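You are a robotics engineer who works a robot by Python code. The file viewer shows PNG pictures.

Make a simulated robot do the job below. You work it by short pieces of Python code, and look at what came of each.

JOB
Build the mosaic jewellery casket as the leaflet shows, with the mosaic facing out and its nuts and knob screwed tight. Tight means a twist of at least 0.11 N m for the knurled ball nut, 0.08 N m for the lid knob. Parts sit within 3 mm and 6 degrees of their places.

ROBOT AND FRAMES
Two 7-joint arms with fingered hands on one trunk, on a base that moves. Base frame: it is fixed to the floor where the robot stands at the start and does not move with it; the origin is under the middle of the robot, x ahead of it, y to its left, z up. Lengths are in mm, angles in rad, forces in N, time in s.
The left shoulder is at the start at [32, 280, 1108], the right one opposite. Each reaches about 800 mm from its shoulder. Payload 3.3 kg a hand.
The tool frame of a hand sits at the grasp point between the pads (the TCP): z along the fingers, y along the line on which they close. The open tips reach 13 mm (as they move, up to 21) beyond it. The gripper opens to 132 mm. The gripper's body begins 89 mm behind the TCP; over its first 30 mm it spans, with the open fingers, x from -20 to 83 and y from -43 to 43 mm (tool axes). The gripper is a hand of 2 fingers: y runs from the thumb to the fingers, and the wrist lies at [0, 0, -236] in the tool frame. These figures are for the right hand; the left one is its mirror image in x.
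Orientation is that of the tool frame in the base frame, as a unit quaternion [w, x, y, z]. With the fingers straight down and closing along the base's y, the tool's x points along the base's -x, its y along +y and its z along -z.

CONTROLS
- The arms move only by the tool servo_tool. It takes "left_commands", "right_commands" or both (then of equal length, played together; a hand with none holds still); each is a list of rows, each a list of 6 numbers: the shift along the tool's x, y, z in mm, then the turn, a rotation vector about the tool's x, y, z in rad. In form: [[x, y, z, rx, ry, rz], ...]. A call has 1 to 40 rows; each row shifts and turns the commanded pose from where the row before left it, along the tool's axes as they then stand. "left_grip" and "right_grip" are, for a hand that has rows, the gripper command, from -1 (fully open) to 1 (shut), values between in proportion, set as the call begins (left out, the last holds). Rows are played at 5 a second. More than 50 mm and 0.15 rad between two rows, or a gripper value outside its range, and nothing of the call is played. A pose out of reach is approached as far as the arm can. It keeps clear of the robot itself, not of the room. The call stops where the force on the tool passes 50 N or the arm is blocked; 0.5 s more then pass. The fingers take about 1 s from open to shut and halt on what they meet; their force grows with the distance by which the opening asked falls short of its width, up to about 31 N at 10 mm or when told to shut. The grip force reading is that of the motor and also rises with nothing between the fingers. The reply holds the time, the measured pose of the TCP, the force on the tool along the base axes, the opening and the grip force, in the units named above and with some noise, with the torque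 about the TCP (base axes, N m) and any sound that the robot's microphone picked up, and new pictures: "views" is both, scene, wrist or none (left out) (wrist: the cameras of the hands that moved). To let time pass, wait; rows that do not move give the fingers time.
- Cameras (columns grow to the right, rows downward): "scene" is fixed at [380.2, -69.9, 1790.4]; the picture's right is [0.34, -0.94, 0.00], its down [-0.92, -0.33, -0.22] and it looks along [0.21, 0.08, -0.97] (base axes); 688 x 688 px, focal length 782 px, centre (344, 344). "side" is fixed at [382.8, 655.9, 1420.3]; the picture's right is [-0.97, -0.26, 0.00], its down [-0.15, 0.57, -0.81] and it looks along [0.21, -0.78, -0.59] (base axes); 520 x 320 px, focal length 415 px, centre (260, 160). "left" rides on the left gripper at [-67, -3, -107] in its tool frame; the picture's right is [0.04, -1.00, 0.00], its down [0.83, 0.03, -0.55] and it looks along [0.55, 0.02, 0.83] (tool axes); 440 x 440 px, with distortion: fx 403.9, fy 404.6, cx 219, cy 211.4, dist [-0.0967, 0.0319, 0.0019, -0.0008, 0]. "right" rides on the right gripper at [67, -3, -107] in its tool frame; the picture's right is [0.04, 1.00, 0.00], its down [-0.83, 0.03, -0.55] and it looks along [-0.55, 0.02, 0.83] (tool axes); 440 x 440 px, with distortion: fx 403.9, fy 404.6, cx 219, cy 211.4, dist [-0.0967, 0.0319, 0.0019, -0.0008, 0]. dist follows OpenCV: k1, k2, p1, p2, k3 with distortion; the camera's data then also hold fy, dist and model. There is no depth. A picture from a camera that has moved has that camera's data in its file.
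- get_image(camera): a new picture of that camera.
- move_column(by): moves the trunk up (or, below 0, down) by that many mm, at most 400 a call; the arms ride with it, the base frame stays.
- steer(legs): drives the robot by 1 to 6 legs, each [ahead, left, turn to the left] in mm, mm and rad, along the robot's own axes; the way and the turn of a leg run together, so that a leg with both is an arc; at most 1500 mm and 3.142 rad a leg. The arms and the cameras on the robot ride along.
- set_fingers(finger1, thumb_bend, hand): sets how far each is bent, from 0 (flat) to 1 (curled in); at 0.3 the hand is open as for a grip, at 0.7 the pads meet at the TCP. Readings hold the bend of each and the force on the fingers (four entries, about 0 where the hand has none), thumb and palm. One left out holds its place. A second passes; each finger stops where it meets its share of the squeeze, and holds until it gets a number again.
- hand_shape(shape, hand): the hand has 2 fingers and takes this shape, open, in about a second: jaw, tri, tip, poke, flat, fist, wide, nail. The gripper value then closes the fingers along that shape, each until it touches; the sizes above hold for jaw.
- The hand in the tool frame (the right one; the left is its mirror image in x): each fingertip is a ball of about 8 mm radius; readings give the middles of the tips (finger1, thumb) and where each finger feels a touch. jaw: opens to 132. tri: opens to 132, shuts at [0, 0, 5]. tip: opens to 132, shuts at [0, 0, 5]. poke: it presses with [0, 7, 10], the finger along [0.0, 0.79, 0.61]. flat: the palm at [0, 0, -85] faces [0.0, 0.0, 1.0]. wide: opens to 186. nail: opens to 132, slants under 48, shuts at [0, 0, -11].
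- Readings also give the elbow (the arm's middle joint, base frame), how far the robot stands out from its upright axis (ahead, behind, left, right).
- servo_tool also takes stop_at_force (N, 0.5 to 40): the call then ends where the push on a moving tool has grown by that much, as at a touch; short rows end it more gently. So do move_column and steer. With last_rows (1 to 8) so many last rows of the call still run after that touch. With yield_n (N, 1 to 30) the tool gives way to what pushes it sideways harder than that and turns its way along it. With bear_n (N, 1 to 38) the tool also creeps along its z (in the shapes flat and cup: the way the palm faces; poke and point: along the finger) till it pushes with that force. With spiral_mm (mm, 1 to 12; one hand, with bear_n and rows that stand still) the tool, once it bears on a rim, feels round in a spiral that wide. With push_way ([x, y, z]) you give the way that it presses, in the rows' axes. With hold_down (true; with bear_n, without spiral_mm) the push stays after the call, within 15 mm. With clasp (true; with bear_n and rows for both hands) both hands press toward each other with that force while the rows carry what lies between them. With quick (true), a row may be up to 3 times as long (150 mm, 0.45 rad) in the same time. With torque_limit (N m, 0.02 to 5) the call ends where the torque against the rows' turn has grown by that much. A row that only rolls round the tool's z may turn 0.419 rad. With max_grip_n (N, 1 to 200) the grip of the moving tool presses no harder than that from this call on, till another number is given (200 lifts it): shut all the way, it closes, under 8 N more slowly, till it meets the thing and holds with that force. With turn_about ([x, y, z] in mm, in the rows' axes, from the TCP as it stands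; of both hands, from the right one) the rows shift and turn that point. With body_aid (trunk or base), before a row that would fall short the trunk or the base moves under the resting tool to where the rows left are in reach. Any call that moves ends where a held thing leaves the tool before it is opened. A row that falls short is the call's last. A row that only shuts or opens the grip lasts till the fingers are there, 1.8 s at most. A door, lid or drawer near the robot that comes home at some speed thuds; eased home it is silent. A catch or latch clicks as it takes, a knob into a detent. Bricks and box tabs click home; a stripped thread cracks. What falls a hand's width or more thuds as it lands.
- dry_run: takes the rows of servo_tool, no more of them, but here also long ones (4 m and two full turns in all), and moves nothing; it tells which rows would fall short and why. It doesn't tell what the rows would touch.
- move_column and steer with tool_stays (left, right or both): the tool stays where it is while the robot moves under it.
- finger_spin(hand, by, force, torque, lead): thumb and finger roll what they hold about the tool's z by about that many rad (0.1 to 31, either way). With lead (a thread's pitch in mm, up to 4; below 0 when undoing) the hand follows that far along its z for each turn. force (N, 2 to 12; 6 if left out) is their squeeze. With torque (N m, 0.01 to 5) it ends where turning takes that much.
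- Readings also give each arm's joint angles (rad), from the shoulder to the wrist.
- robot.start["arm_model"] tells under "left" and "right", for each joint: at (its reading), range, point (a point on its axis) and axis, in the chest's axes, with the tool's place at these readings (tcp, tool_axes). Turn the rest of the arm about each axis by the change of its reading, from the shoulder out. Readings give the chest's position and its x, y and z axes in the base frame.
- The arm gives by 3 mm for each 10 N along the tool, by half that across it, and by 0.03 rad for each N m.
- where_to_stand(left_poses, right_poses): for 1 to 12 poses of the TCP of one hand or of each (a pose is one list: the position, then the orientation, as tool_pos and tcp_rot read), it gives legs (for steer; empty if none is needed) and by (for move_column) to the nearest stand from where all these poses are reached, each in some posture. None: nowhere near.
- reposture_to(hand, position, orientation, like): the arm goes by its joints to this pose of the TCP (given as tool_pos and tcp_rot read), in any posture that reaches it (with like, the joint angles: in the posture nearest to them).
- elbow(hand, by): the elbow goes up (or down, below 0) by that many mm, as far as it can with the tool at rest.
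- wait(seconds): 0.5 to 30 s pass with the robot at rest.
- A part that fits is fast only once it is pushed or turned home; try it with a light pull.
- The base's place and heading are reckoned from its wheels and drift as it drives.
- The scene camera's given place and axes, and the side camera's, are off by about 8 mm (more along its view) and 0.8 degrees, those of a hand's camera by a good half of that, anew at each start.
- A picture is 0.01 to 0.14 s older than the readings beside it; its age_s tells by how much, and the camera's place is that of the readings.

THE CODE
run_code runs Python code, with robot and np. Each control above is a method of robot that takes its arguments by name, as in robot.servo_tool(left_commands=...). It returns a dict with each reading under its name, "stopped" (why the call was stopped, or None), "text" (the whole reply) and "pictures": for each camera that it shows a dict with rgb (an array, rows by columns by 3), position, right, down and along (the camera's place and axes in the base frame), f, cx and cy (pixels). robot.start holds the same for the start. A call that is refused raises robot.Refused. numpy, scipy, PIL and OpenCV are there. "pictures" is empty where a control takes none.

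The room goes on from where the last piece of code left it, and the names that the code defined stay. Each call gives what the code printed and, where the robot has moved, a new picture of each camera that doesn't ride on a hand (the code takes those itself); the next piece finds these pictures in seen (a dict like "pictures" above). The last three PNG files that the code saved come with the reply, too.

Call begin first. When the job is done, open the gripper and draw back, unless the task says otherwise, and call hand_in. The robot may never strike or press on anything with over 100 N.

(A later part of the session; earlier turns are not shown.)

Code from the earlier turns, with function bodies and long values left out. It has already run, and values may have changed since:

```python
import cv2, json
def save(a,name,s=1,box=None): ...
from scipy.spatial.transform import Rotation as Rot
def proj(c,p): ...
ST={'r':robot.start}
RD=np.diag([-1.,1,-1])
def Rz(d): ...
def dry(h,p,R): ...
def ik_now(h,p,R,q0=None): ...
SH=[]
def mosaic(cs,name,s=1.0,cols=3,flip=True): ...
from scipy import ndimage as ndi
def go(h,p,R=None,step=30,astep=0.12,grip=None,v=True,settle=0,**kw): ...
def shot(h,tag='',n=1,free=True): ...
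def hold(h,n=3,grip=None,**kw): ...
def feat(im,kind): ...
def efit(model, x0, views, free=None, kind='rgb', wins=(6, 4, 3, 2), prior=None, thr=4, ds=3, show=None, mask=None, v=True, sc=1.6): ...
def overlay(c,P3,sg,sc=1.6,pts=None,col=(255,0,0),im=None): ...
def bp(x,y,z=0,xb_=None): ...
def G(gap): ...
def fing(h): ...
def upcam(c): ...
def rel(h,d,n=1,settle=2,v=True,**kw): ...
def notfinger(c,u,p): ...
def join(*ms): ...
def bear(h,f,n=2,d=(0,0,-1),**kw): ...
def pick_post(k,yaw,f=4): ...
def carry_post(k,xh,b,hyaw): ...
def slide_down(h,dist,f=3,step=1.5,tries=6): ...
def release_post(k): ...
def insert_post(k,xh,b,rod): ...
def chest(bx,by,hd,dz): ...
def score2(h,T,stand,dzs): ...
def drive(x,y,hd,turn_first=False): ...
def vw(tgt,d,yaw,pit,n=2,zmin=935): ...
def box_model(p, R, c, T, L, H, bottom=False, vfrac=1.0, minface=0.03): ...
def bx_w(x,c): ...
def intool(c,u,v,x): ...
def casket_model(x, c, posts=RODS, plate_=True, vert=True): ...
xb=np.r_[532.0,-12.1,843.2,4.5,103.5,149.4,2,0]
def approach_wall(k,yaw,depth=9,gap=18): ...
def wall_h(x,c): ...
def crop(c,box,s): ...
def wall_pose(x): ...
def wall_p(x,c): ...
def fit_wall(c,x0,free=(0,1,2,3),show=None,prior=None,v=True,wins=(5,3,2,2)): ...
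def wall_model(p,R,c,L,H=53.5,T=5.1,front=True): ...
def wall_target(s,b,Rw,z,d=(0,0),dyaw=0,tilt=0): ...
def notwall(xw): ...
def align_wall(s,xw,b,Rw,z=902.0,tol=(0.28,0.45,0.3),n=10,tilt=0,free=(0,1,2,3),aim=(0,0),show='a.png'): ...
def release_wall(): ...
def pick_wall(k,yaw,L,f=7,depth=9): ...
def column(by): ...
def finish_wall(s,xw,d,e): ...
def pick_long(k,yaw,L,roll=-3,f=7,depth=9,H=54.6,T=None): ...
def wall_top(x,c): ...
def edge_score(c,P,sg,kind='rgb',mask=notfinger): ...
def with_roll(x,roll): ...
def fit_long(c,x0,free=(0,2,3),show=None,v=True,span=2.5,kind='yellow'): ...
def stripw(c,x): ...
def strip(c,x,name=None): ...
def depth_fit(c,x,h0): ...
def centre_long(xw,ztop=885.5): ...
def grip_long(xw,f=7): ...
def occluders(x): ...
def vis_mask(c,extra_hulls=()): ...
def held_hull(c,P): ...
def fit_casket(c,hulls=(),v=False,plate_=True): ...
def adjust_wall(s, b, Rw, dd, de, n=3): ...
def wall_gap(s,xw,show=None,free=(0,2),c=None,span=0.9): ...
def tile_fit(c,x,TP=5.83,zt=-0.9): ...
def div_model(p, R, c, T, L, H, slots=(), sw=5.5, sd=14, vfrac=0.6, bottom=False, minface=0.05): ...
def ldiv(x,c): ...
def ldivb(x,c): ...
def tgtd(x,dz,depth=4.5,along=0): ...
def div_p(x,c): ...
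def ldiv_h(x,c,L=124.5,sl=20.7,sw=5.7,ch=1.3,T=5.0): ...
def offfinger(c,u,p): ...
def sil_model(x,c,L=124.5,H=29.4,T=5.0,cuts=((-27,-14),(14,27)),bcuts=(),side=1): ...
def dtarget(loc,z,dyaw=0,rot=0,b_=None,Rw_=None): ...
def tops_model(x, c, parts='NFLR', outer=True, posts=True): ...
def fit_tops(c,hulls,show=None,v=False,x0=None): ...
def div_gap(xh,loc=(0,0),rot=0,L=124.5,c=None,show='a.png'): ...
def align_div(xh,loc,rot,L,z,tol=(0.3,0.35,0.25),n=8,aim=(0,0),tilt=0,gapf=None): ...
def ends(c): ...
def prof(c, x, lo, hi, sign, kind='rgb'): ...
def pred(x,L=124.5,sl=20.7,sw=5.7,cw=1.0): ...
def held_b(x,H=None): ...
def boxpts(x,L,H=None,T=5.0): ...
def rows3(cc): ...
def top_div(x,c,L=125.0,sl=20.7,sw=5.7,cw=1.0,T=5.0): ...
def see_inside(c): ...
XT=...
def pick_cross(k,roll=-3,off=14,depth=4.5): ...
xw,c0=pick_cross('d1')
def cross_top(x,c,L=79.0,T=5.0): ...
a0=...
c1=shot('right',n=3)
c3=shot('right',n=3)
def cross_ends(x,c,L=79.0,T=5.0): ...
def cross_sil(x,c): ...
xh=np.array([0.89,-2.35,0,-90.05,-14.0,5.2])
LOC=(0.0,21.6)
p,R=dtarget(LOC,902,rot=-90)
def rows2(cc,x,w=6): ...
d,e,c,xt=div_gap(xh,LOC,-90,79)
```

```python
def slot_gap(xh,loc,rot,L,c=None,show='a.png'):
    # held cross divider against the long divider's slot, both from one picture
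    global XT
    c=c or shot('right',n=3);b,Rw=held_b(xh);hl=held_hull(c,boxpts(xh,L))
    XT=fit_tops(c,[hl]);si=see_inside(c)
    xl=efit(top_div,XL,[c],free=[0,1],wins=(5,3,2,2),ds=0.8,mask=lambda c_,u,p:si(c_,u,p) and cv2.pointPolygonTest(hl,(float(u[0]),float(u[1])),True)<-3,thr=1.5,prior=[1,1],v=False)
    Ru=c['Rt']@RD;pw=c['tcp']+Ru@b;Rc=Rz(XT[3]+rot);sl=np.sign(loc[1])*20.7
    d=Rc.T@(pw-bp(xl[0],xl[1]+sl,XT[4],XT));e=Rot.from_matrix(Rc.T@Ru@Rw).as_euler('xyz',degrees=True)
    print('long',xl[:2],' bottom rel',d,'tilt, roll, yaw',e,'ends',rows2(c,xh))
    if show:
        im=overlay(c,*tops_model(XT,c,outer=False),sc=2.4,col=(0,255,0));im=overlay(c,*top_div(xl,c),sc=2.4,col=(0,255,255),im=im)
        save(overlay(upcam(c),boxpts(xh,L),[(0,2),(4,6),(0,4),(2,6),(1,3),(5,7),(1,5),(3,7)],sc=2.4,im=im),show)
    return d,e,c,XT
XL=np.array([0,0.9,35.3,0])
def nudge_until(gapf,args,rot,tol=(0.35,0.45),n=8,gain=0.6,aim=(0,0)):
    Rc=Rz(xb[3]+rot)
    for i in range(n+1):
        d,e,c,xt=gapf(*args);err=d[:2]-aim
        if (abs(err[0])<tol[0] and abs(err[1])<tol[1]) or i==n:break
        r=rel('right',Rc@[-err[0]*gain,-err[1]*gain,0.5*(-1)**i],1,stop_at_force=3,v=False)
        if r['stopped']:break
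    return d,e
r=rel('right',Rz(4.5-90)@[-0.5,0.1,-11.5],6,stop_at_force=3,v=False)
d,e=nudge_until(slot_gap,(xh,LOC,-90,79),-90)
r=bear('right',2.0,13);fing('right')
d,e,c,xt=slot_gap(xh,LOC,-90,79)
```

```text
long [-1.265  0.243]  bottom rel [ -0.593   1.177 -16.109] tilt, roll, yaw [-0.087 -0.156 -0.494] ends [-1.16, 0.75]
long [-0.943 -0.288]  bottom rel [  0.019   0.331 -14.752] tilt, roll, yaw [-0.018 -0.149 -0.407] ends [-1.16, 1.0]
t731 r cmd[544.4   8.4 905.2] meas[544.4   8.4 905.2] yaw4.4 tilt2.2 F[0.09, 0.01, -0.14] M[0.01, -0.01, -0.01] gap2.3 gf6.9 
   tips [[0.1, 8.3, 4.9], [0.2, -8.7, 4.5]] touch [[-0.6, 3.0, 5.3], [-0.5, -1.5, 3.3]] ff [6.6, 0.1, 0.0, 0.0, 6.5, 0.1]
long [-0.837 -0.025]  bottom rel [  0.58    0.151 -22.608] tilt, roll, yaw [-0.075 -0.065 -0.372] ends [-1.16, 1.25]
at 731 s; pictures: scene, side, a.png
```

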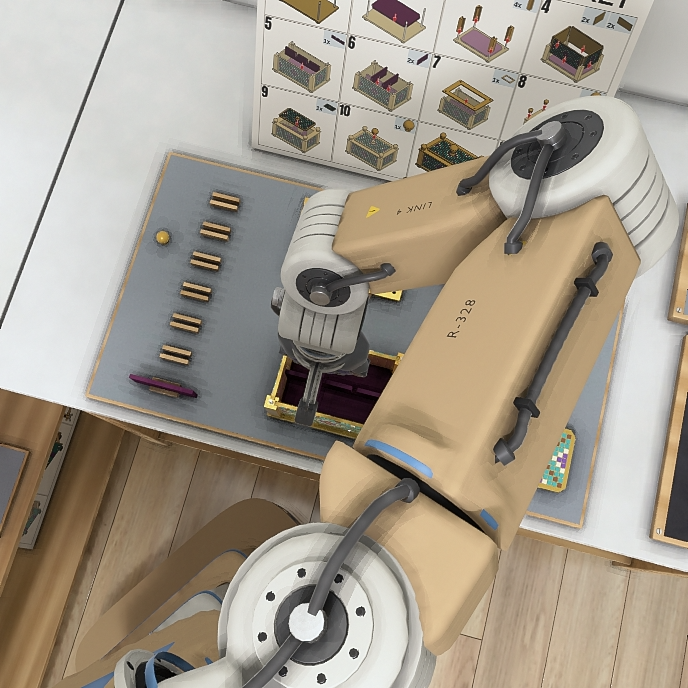

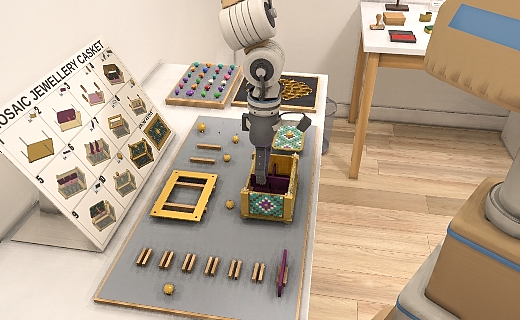

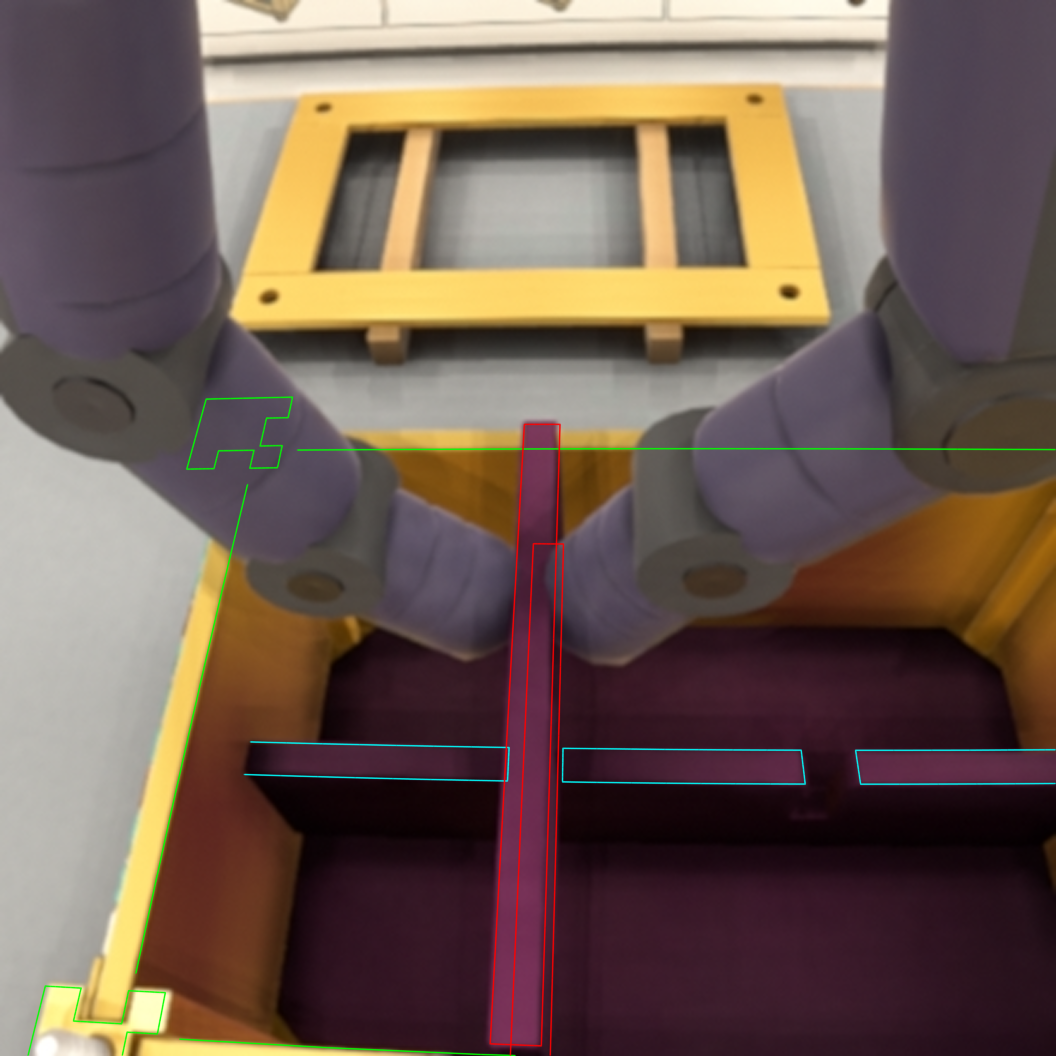

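```python
XL=np.array([-0.6,0.3,35.3,0])
r=rel('right',Rz(4.5-90)@[-0.4,0.1,-7.5],5,stop_at_force=3,v=False)
d,e=nudge_until(slot_gap,(xh,LOC,-90,79),-90,tol=(0.35,0.7))
r=bear('right',2.0,14);fing('right')
d,e,c,xt=slot_gap(xh,LOC,-90,79)
r=hold('right',3)
```

```text
long [-0.694 -0.391]  bottom rel [  0.1    -0.413 -30.003] tilt, roll, yaw [-0.067 -0.209 -0.178] ends [3.09, 1.5]
t736 r cmd[543.4   9.2 890.2] meas[543.4   9.2 890.2] yaw4.5 tilt2.2 F[0.4, -0.01, 0.16] M[-0.01, -0.03, -0.03] gap2.3 gf7.4 
   tips [[0.1, 8.3, 4.9], [0.2, -8.7, 4.5]] touch [[0.0, 3.3, 4.5], [0.0, -1.9, 4.6]] ff [6.7, 0.1, 0.0, 0.0, 6.6, 0.0]
long [-1.012  0.106]  bottom rel [ -0.09   -0.004 -37.641] tilt, roll, yaw [-0.057 -0.195 -0.178] ends [-2.91, 0.75]
t736 r cmd[543.4   9.2 890.2] meas[543.4   9.2 890.2] yaw4.4 tilt2.2 F[-0.09, 0.37, 0.2] M[0.01, 0.02, 0.01] gap2.3 gf7.0
at 737 s; pictures: scene, side, a.png
```

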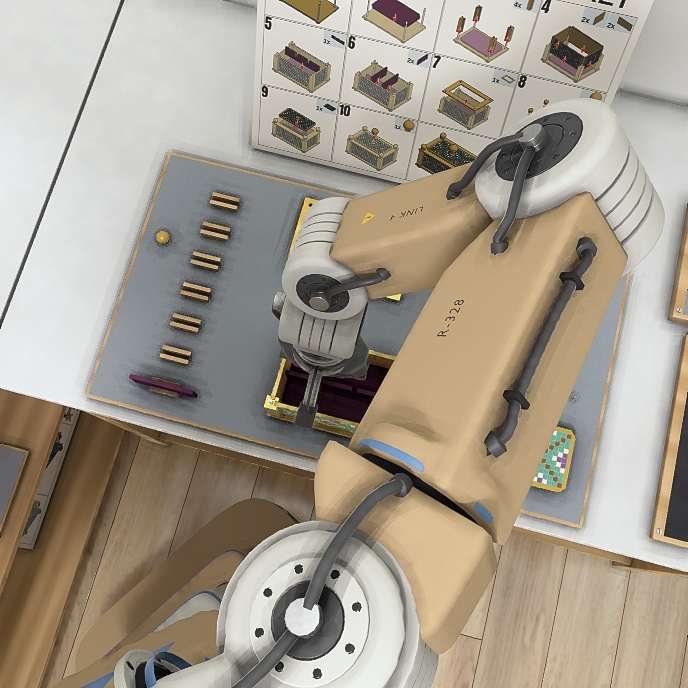

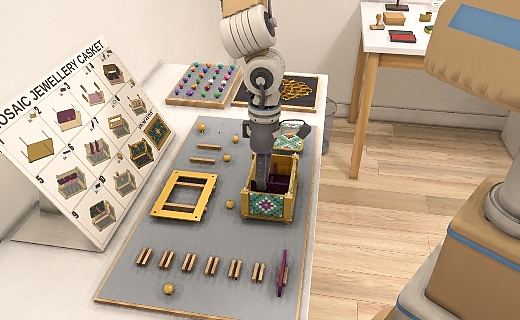

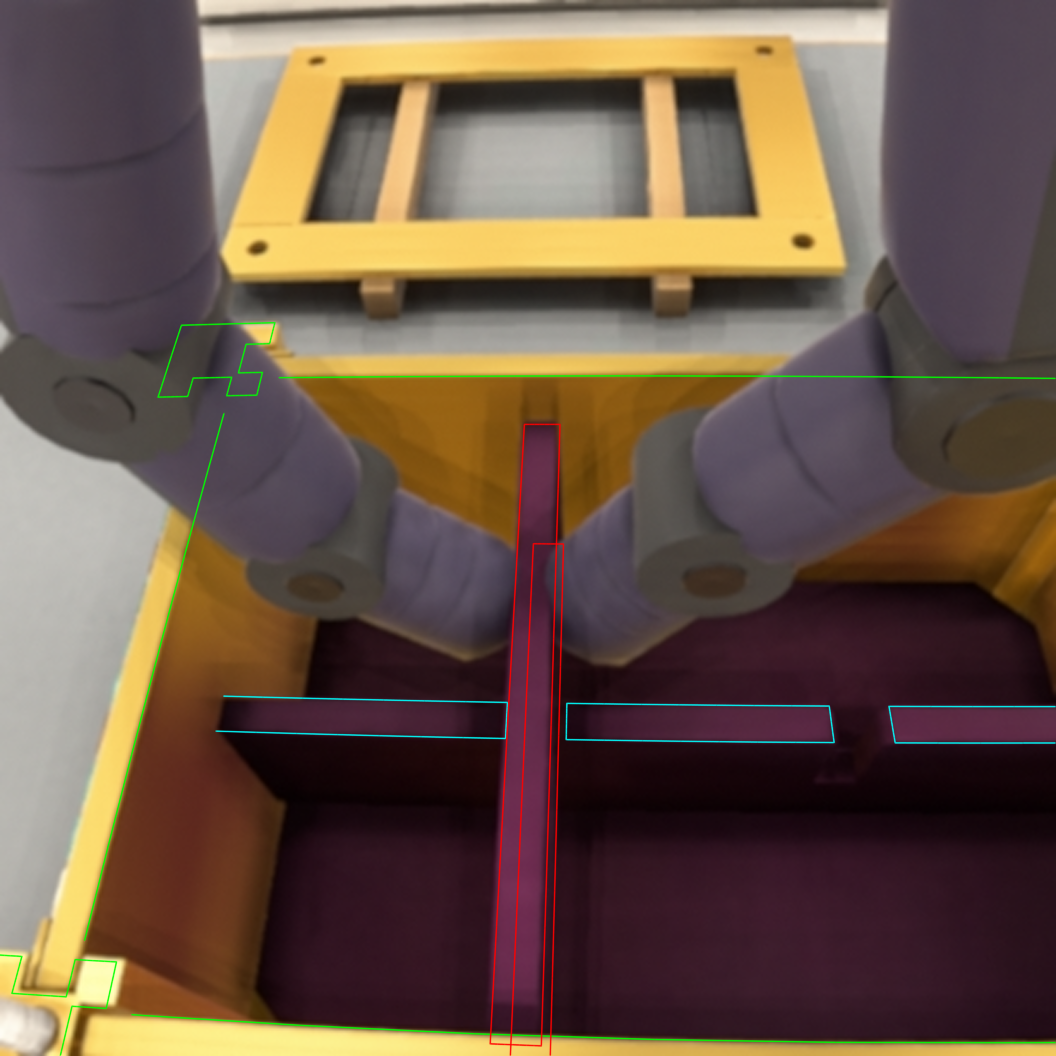

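```python
r=bear('right',2.0,13);fing('right')
r=bear('right',2.0,11);fing('right')
r=hold('right',3)
d,e,c,xt=slot_gap(xh,LOC,-90,79)
```

```text
t739 r cmd[543.5   9.5 884. ] meas[543.5   9.5 884. ] yaw4.5 tilt2.2 F[0.03, 0.11, 0.04] M[0.0, 0.0, -0.02] gap1.2 gf7.2 
   tips [[-0.4, 7.9, 4.9], [-0.4, -9.2, 4.4]] touch [[0.0, 2.2, 4.8], [0.1, -1.9, 5.0]] ff [6.1, 0.1, 0.0, 0.1, 6.1, 0.0]
t742 r cmd[543.5   9.  876.9] meas[543.5   9.  876.9] yaw4.4 tilt2.2 F[0.07, 0.08, -0.18] M[0.0, 0.03, 0.0] gap2.6 gf6.6 
   tips [[0.4, 9.2, 4.9], [-0.3, -7.8, 4.0]] touch [[-0.1, 3.3, 4.2], [-0.4, -1.9, 3.8]] ff [6.8, 0.0, 0.0, 0.0, 6.8, 0.0]
t743 r cmd[543.5   9.  876.9] meas[543.5   9.  876.9] yaw4.4 tilt2.2 F[0.04, -0.05, 0.65] M[-0.02, -0.02, 0.0] gap2.6 gf6.9 
long [-1.023 -0.123]  bottom rel [ -0.243   0.088 -50.916] tilt, roll, yaw [-0.009 -0.126 -0.279] ends [2.09, 1.0]
at 743 s; pictures: scene, side, a.png
```

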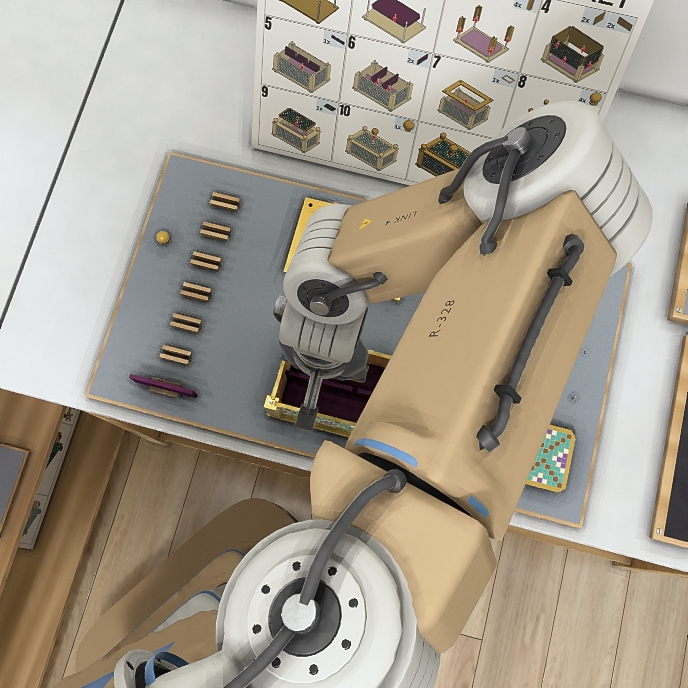

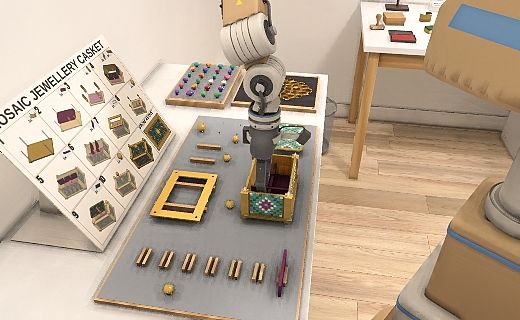

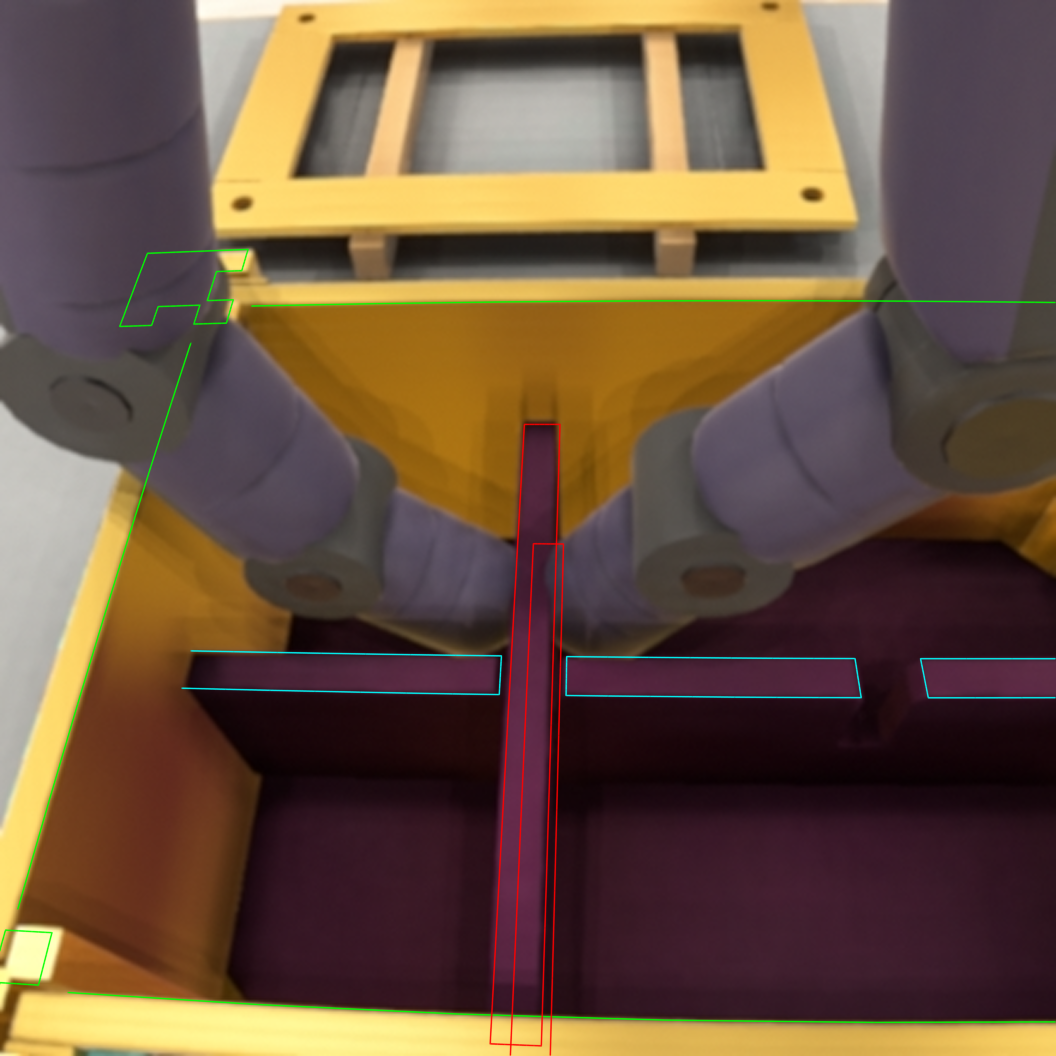

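```python
r=bear('right',2.0,6);r=hold('right',3);fing('right')
r=hold('right',5,grip=G(9));fing('right')
r=rel('right',[0,0,16],5,stop_at_force=3)
r=rel('right',[0,0,60],4)
hold('right',3,grip=G(60))
c2=shot('right',n=3)
mosaic([c2],'a.png',2.2,1)
```

```text
t744 r cmd[543.8   9.  876.7] meas[543.8   9.  876.7] yaw4.4 tilt2.2 F[-0.61, 0.04, 1.69] M[-0.04, 0.0, -0.03] gap2.9 gf6.9 
t745 r cmd[543.8   9.  876.7] meas[543.8   9.  876.7] yaw4.4 tilt2.2 F[-0.02, -0.24, 1.65] M[-0.01, 0.04, 0.0] gap2.9 gf7.0 
   tips [[0.4, 9.2, 4.9], [-0.3, -7.8, 4.0]] touch [[-0.4, 2.9, 3.6], [-0.3, -2.0, 3.7]] ff [7.0, 0.1, 0.0, 0.1, 7.1, 0.0]
t746 r cmd[543.8   9.  876.7] meas[543.8   9.  876.7] yaw4.4 tilt2.2 F[-0.07, -0.14, 0.78] M[0.0, -0.03, 0.02] gap9.8 gf0.2 
   tips [[-0.6, 13.2, 5.6], [-0.1, -12.9, 3.7]] touch None ff [0.0, 0.0, 0.0, 0.1, 0.0, 0.1]
t748 r cmd[543.    9.1 893.2] meas[542.3   9.1 893.6] yaw4.4 tilt2.2 F[0.04, -0.27, -0.17] M[-0.02, 0.0, -0.02] gap9.8 gf0.0 
t749 r cmd[543.3   9.  953.3] meas[543.8   8.8 953.5] yaw4.4 tilt2.3 F[-0.1, -0.42, 0.45] M[0.0, 0.0, 0.01] gap9.9 gf0.0 
t750 r cmd[543.3   9.  953.3] meas[543.8   8.8 953.5] yaw4.5 tilt2.2 F[-0.09, 0.1, -0.11] M[-0.01, 0.0, 0.03] gap60.0 gf0.1
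at 750 s; pictures: scene, side, a.png
```

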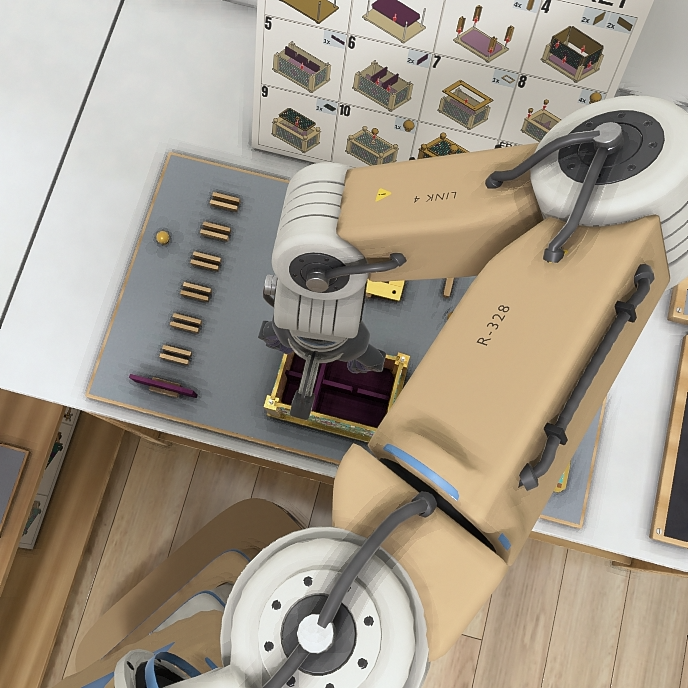

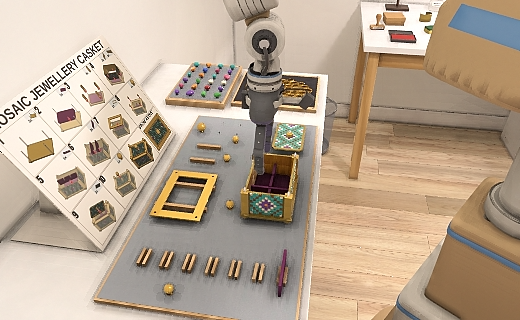

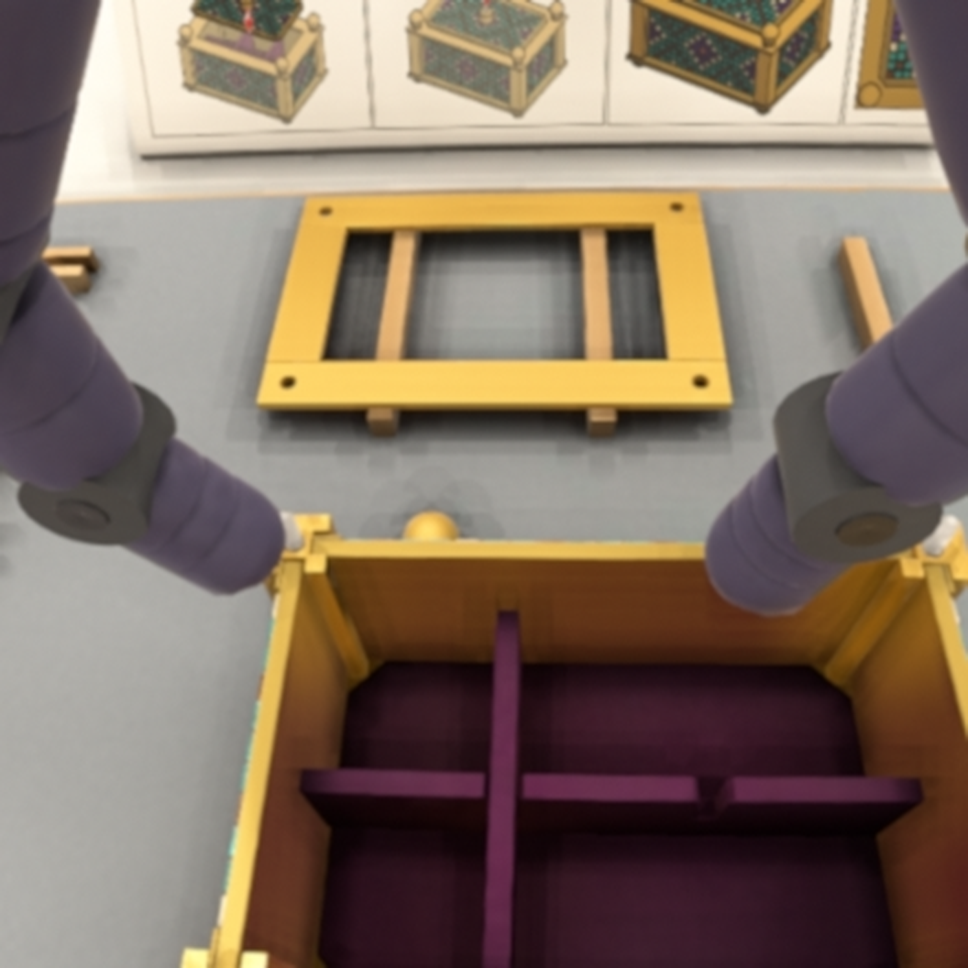

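```python
xw,c0=pick_cross('d2',off=13.5)
print('top in tool',RD@c0['Rt'].T@(xw[:3]-c0['tcp']))
a0=efit(cross_top,[0.8,-3,0,-90.1,-13.5,5],[upcam(c0)],free=[0,3,4,5],wins=(5,3,2,2),ds=1.0,mask=notfinger,thr=2,prior=[2,3,2,2],show='a.png',sc=2.0)
assert abs(a0[0]-0.8)<1.5
r=hold('right',6,grip=1,max_grip_n=7);fing('right')
r=rel('right',[0,0,16],8,stop_at_force=4,v=False)
r=rel('right',[0,0,74],4);fing('right')
c3=shot('right',n=3)
a=efit(cross_sil,a0+[0.0,0.5,0,0,0,0.7],[upcam(c3)],free=[0,1,3],kind='rgb',wins=(4,3,2,2),ds=1.2,mask=offfinger,thr=2,prior=[2,3,3],show='b.png',sc=2.0)
print(rows2(c0,a0),rows2(c3,a))
```

```text
fit [465.485 187.394 860.8     4.333   5.     79.     30.   ] n [248] med res 0.12
fit [464.811 187.432 860.8     4.408   5.     79.     30.   ] n [302] med res 0.15
t757 r cmd[465.  201.2 861.2] meas[463.9 201.9 860.8] yaw94.7 tilt3.2 F[-0.09, 0.21, 0.4] M[-0.02, -0.01, 0.0] gap17.2 gf0.0 
   tips [[0.6, 17.8, 4.5], [0.2, -17.0, 4.9]] touch None ff [0.1, 0.0, 0.0, 0.0, 0.0, 0.0]
top in tool [-14.122   0.18   -0.032]
fit [ -0.133  -3.      0.    -90.353 -13.423   3.945] n [514] med res 0.17
t759 r cmd[465.  201.2 861.2] meas[463.9 201.9 860.8] yaw94.7 tilt3.0 F[0.24, 0.03, 0.05] M[-0.03, -0.03, 0.0] gap2.0 gf7.3 
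   tips [[-0.8, 9.2, 5.3], [0.1, -8.4, 3.5]] touch [[-0.2, 3.0, 3.7], [0.0, -1.7, 4.8]] ff [6.7, 0.0, 0.0, 0.0, 7.0, 0.0]
t763 r cmd[464.8 200.7 951.1] meas[464.5 198.8 950.5] yaw94.7 tilt3.1 F[-0.17, -0.55, 0.14] M[0.01, -0.01, 0.02] gap2.0 gf7.0 
   tips [[-0.8, 9.2, 5.3], [0.1, -8.4, 3.5]] touch [[-0.3, 2.9, 3.7], [-0.2, -2.1, 5.3]] ff [6.7, 0.0, 0.1, 0.0, 6.8, 0.1]
fit [  1.085  -4.16    0.    -90.225 -13.423   4.645] n [266] med res 0.10
[-0.02, -0.25] [-2.0, -1.5]
at 763 s; pictures: scene, side, a.png, b.png
```

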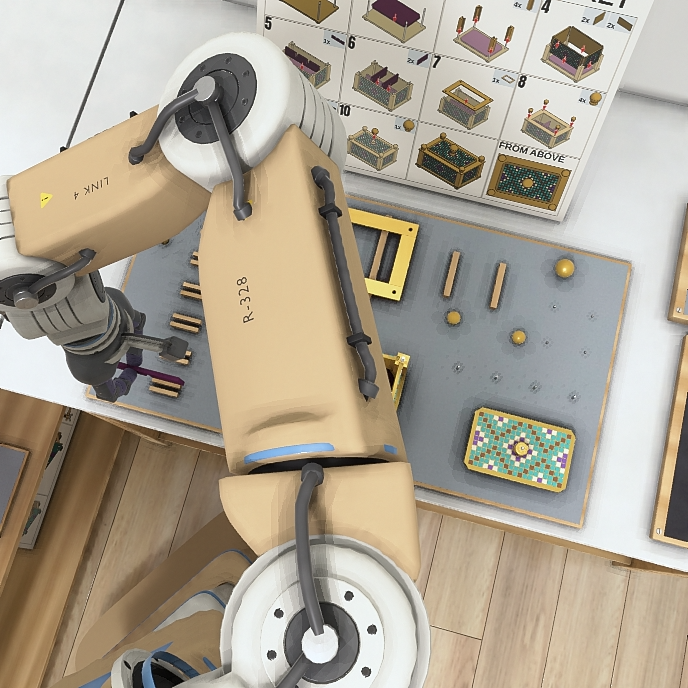

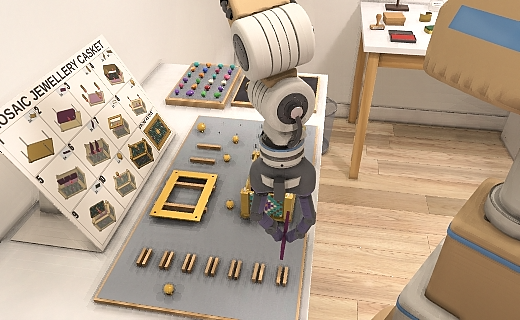

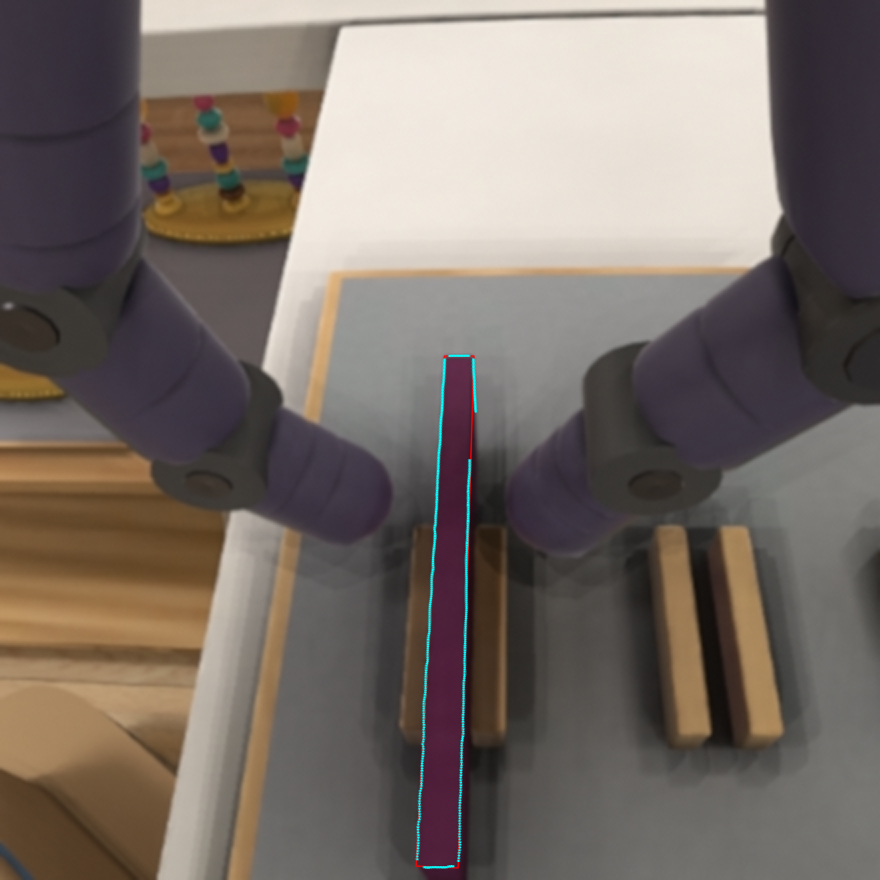

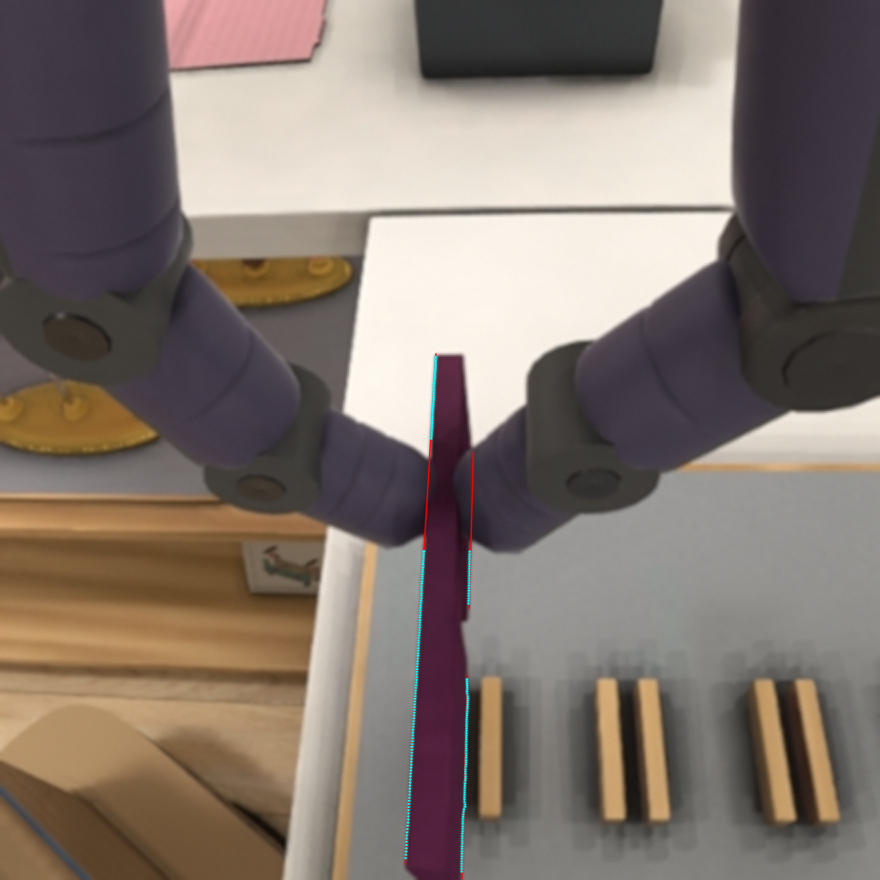

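```python
xh=a.copy();xh[4]=-13.9;b,Rw=held_b(xh)
LOC=(-0.2,-20.5)
p,R=dtarget(LOC,922,rot=90);t=dry('right',p,R);print(t[:200])
for z in(902,850):print(ik_now('right',*dtarget(LOC,z,rot=90),ST['r']['right_joint angles'])[:3])
assert t.startswith('every')
r=go('right',p,R,step=20,astep=0.12)
p,R=dtarget(LOC,902,rot=90);r=go('right',p,R,step=4,settle=2,stop_at_force=3)
d,e=align_div(xh,LOC,90,79,901.0,tol=(1.2,0.4,0.35),n=3)
d,e=nudge_until(div_gap,(xh,LOC,90,79),90,tol=(1.2,0.35))
print(rows2(SH[-1],xh))
```

```text
every row is in reach
right fingertips at the last pose, as now bent (base frame): [[520.0, -40.0, 947.0], [519.0, -23.0, 947.0]]
(array([ 0.996,  1.375, -1.656,  2.245, -1.177, -0.465, -1.367]), np.float64(3.7382922181353437e-13), np.float64(0.26851053438141115))
(array([ 0.774,  1.292, -1.589,  2.067, -1.003, -0.531, -1.524]), np.float64(1.8198773652309366e-13), np.float64(0.44669387086280743))
t766 r cmd[519.6 -32.5 952.2] meas[520.1 -31.1 951.8] yaw-175.2 tilt4.5 F[0.8, -0.7, -0.1] M[-0.02, 0.0, 0.03] gap2.0 gf7.2 
t768 r cmd[519.7 -32.8 932.4] meas[520.7 -33.  933.1] yaw-175.3 tilt3.9 F[0.4, -0.14, -0.12] M[-0.01, 0.03, -0.01] gap2.0 gf6.7 
casket [530.87  -14.089 843.4     4.952]  bottom rel [ 1.204 -2.041  4.527] tilt, roll, yaw [-0.103 -0.183 -0.477]
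casket [531.54  -13.466 843.4     4.797]  bottom rel [ 0.293 -0.244  2.508] tilt, roll, yaw [-0.13  -0.158 -0.337]
casket [531.543 -13.466 843.4     4.796]  bottom rel [ 0.293 -0.241  2.508] tilt, roll, yaw [-0.13  -0.158 -0.335]
[-0.93, 0.25]
at 768 s; pictures: scene, side, a.png
```

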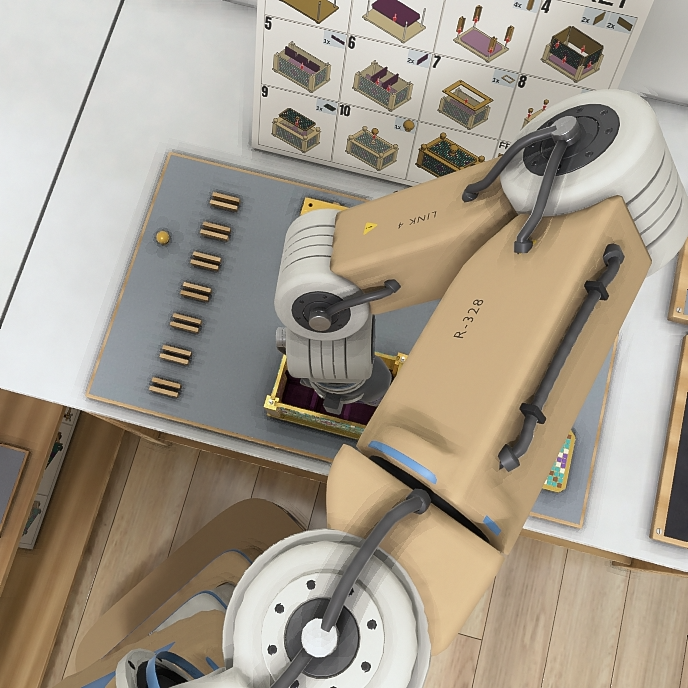

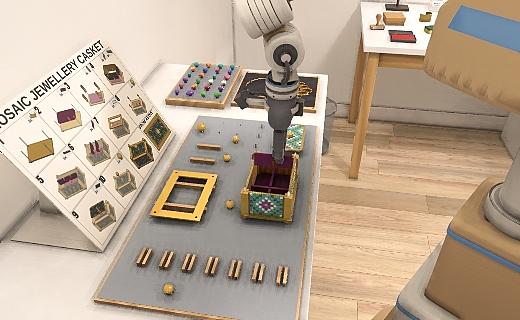

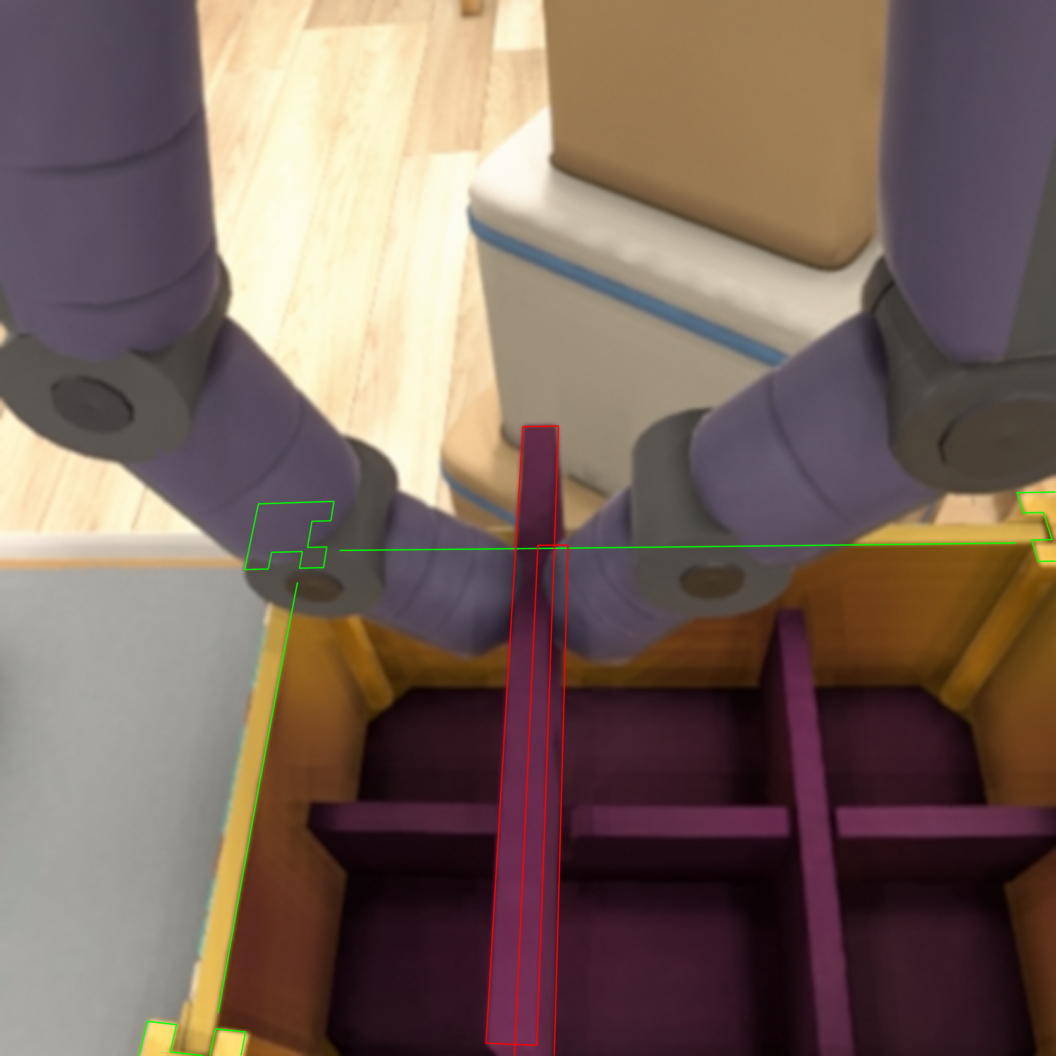

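```python
r=bear('right',2.0,13)
d,e,c,xt=div_gap(xh,LOC,90,79);en=rows2(c,xh);print(en)
if abs(en[1]-0.3)<1.6 and abs(en[0]+0.9)<1.6:
    XL=np.array([0,0.3,35.3,0])
    r=rel('right',Rz(4.5+90)@[-d[0]*0.6,-d[1]*0.6,-11.5],6,stop_at_force=3,v=False)
    d,e=nudge_until(slot_gap,(xh,LOC,90,79),90)
    r=bear('right',2.0,13);fing('right')
    d,e,c,xt=slot_gap(xh,LOC,90,79)
```

```text
t771 r cmd[520.3 -34.3 923.7] meas[520.3 -34.3 923.7] yaw-175.3 tilt3.8 F[-0.04, 0.05, -0.08] M[0.03, 0.0, 0.05] gap2.0 gf6.9 
casket [531.835 -13.975 843.4     4.916]  bottom rel [-0.02  -0.935 -4.626] tilt, roll, yaw [-0.11  -0.325 -0.463]
[-0.93, 0.5]
long [0.726 0.828]  bottom rel [  1.095   0.369 -15.743] tilt, roll, yaw [-0.122 -0.225 -0.729] ends [-1.68, 0.25]
long [0.737 1.467]  bottom rel [ -0.391   0.565 -14.281] tilt, roll, yaw [-0.11  -0.245 -0.814] ends [-1.68, 0.25]
long [0.852 1.428]  bottom rel [ -0.313   0.615 -14.417] tilt, roll, yaw [-0.111 -0.242 -0.832] ends [-1.68, 0.25]
long [0.553 1.473]  bottom rel [ -0.052  -0.972 -13.882] tilt, roll, yaw [-0.165 -0.265 -0.804] ends [-1.43, 0.5]
long [0.426 0.183]  bottom rel [  0.985   3.069 -14.846] tilt, roll, yaw [-0.063 -0.303 -0.564] ends [-1.93, 0.25]
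long [-1.036  1.349]  bottom rel [ -0.708  -2.447 -14.437] tilt, roll, yaw [-0.179 -0.318 -0.653] ends [-2.18, 1.25]
long [0.867 1.47 ]  bottom rel [ -1.18   -0.463 -15.153] tilt, roll, yaw [-0.122 -0.311 -0.958] ends [-1.93, 0.5]
long [0.373 1.687]  bottom rel [  0.105  -0.533 -15.168] tilt, roll, yaw [-0.084 -0.259 -0.751] ends [-1.93, 0.5]
long [1.039 1.613]  bottom rel [ -0.143   0.355 -15.878] tilt, roll, yaw [-0.067 -0.16  -1.042] ends [-1.93, 0.5]
t782 r cmd[518.3 -33.5 906.5] meas[518.3 -33.5 906.5] yaw-175.3 tilt3.8 F[0.07, 0.04, 0.05] M[-0.01, -0.01, 0.05] gap2.0 gf6.6 
   tips [[-0.8, 9.2, 5.3], [0.1, -8.4, 3.5]] touch [[0.0, 3.5, 3.8], [0.3, -2.0, 5.4]] ff [6.7, 0.0, 0.1, 0.0, 6.8, 0.1]
long [0.391 0.81 ]  bottom rel [  0.805   0.339 -21.895] tilt, roll, yaw [-0.145 -0.232 -0.838] ends [-1.43, 0.25]
at 782 s; pictures: scene, side, a.png
```

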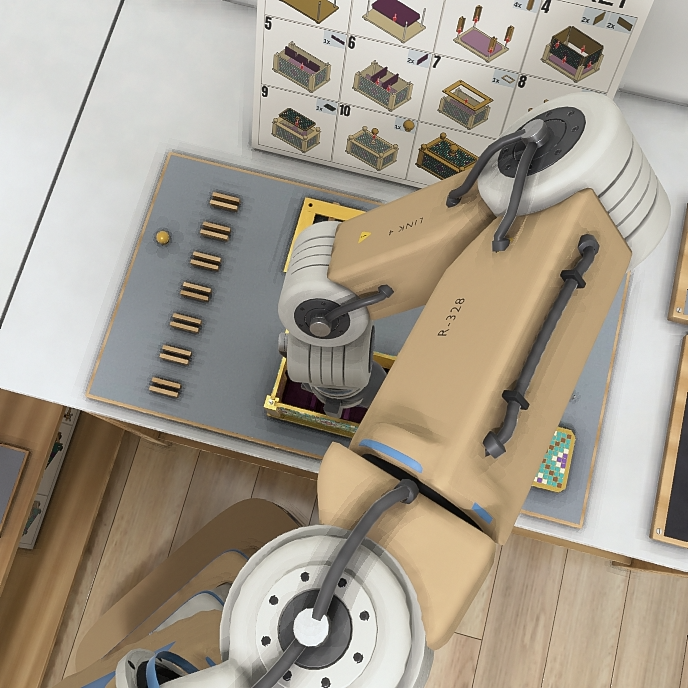

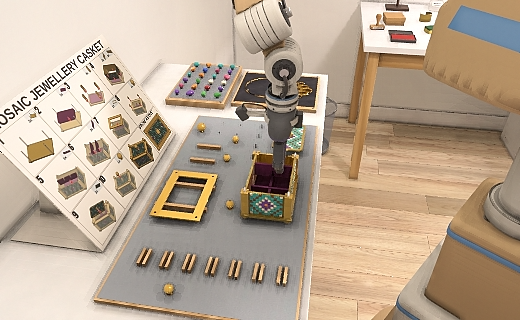

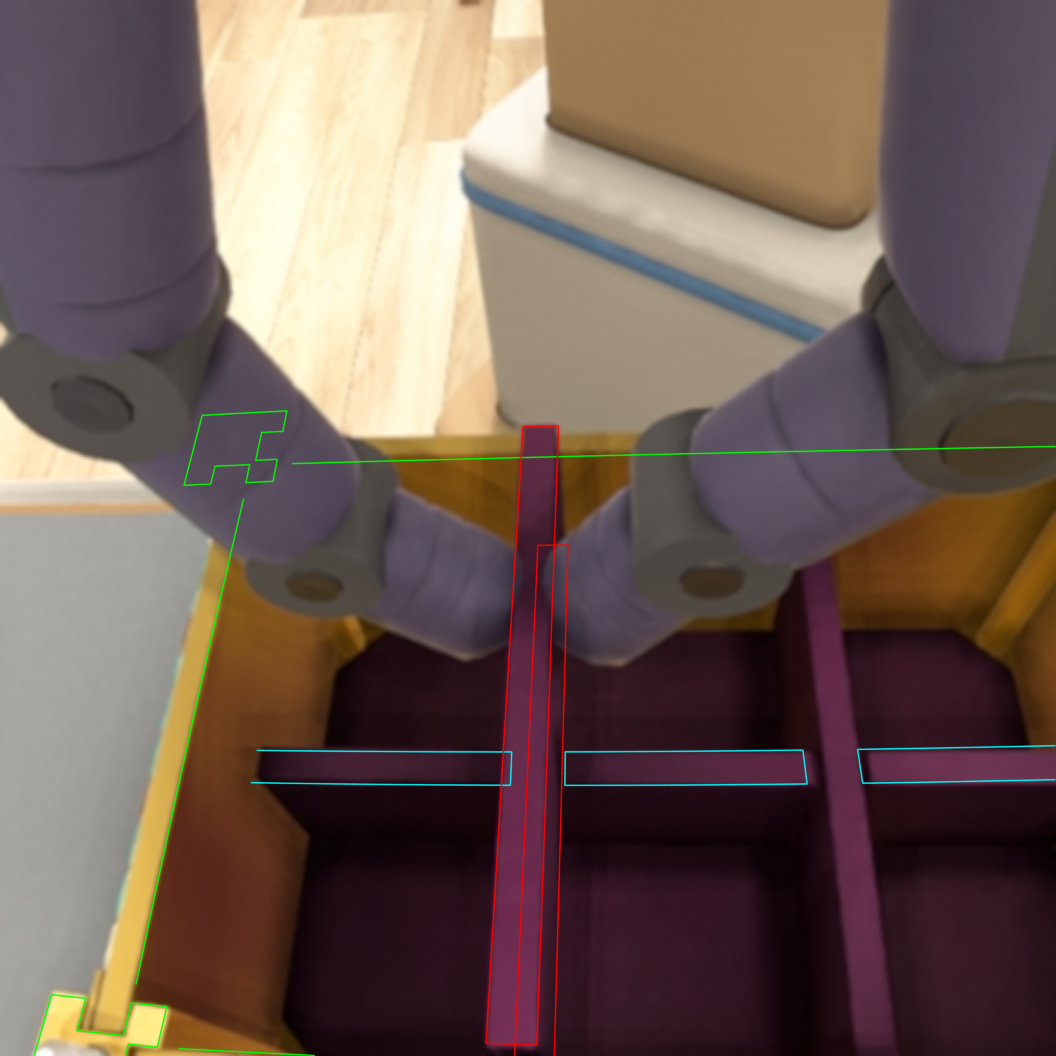

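```python
XL=np.array([0.5,1.5,35.3,0])
r=rel('right',Rz(4.5+90)@[0,0,-8.5],5,stop_at_force=3,v=True)
d,e,c,xt=slot_gap(xh,LOC,90,79)
im=crop(c,(90,260,400,360),5).astype(np.float32);save((255*(im/255)**0.6).astype(np.uint8),'b.png')
```

```text
t784 r cmd[518.9 -33.  897.5] meas[519.4 -32.5 897.1] yaw-175.3 tilt3.8 F[0.03, 0.21, -0.44] M[0.01, -0.02, 0.0] gap2.0 gf6.9 
long [0.299 1.564]  bottom rel [  0.089  -0.682 -31.193] tilt, roll, yaw [-0.065 -0.333 -0.88 ] ends [1.82, 1.0]
at 784 s; pictures: scene, side, a.png, b.png
```

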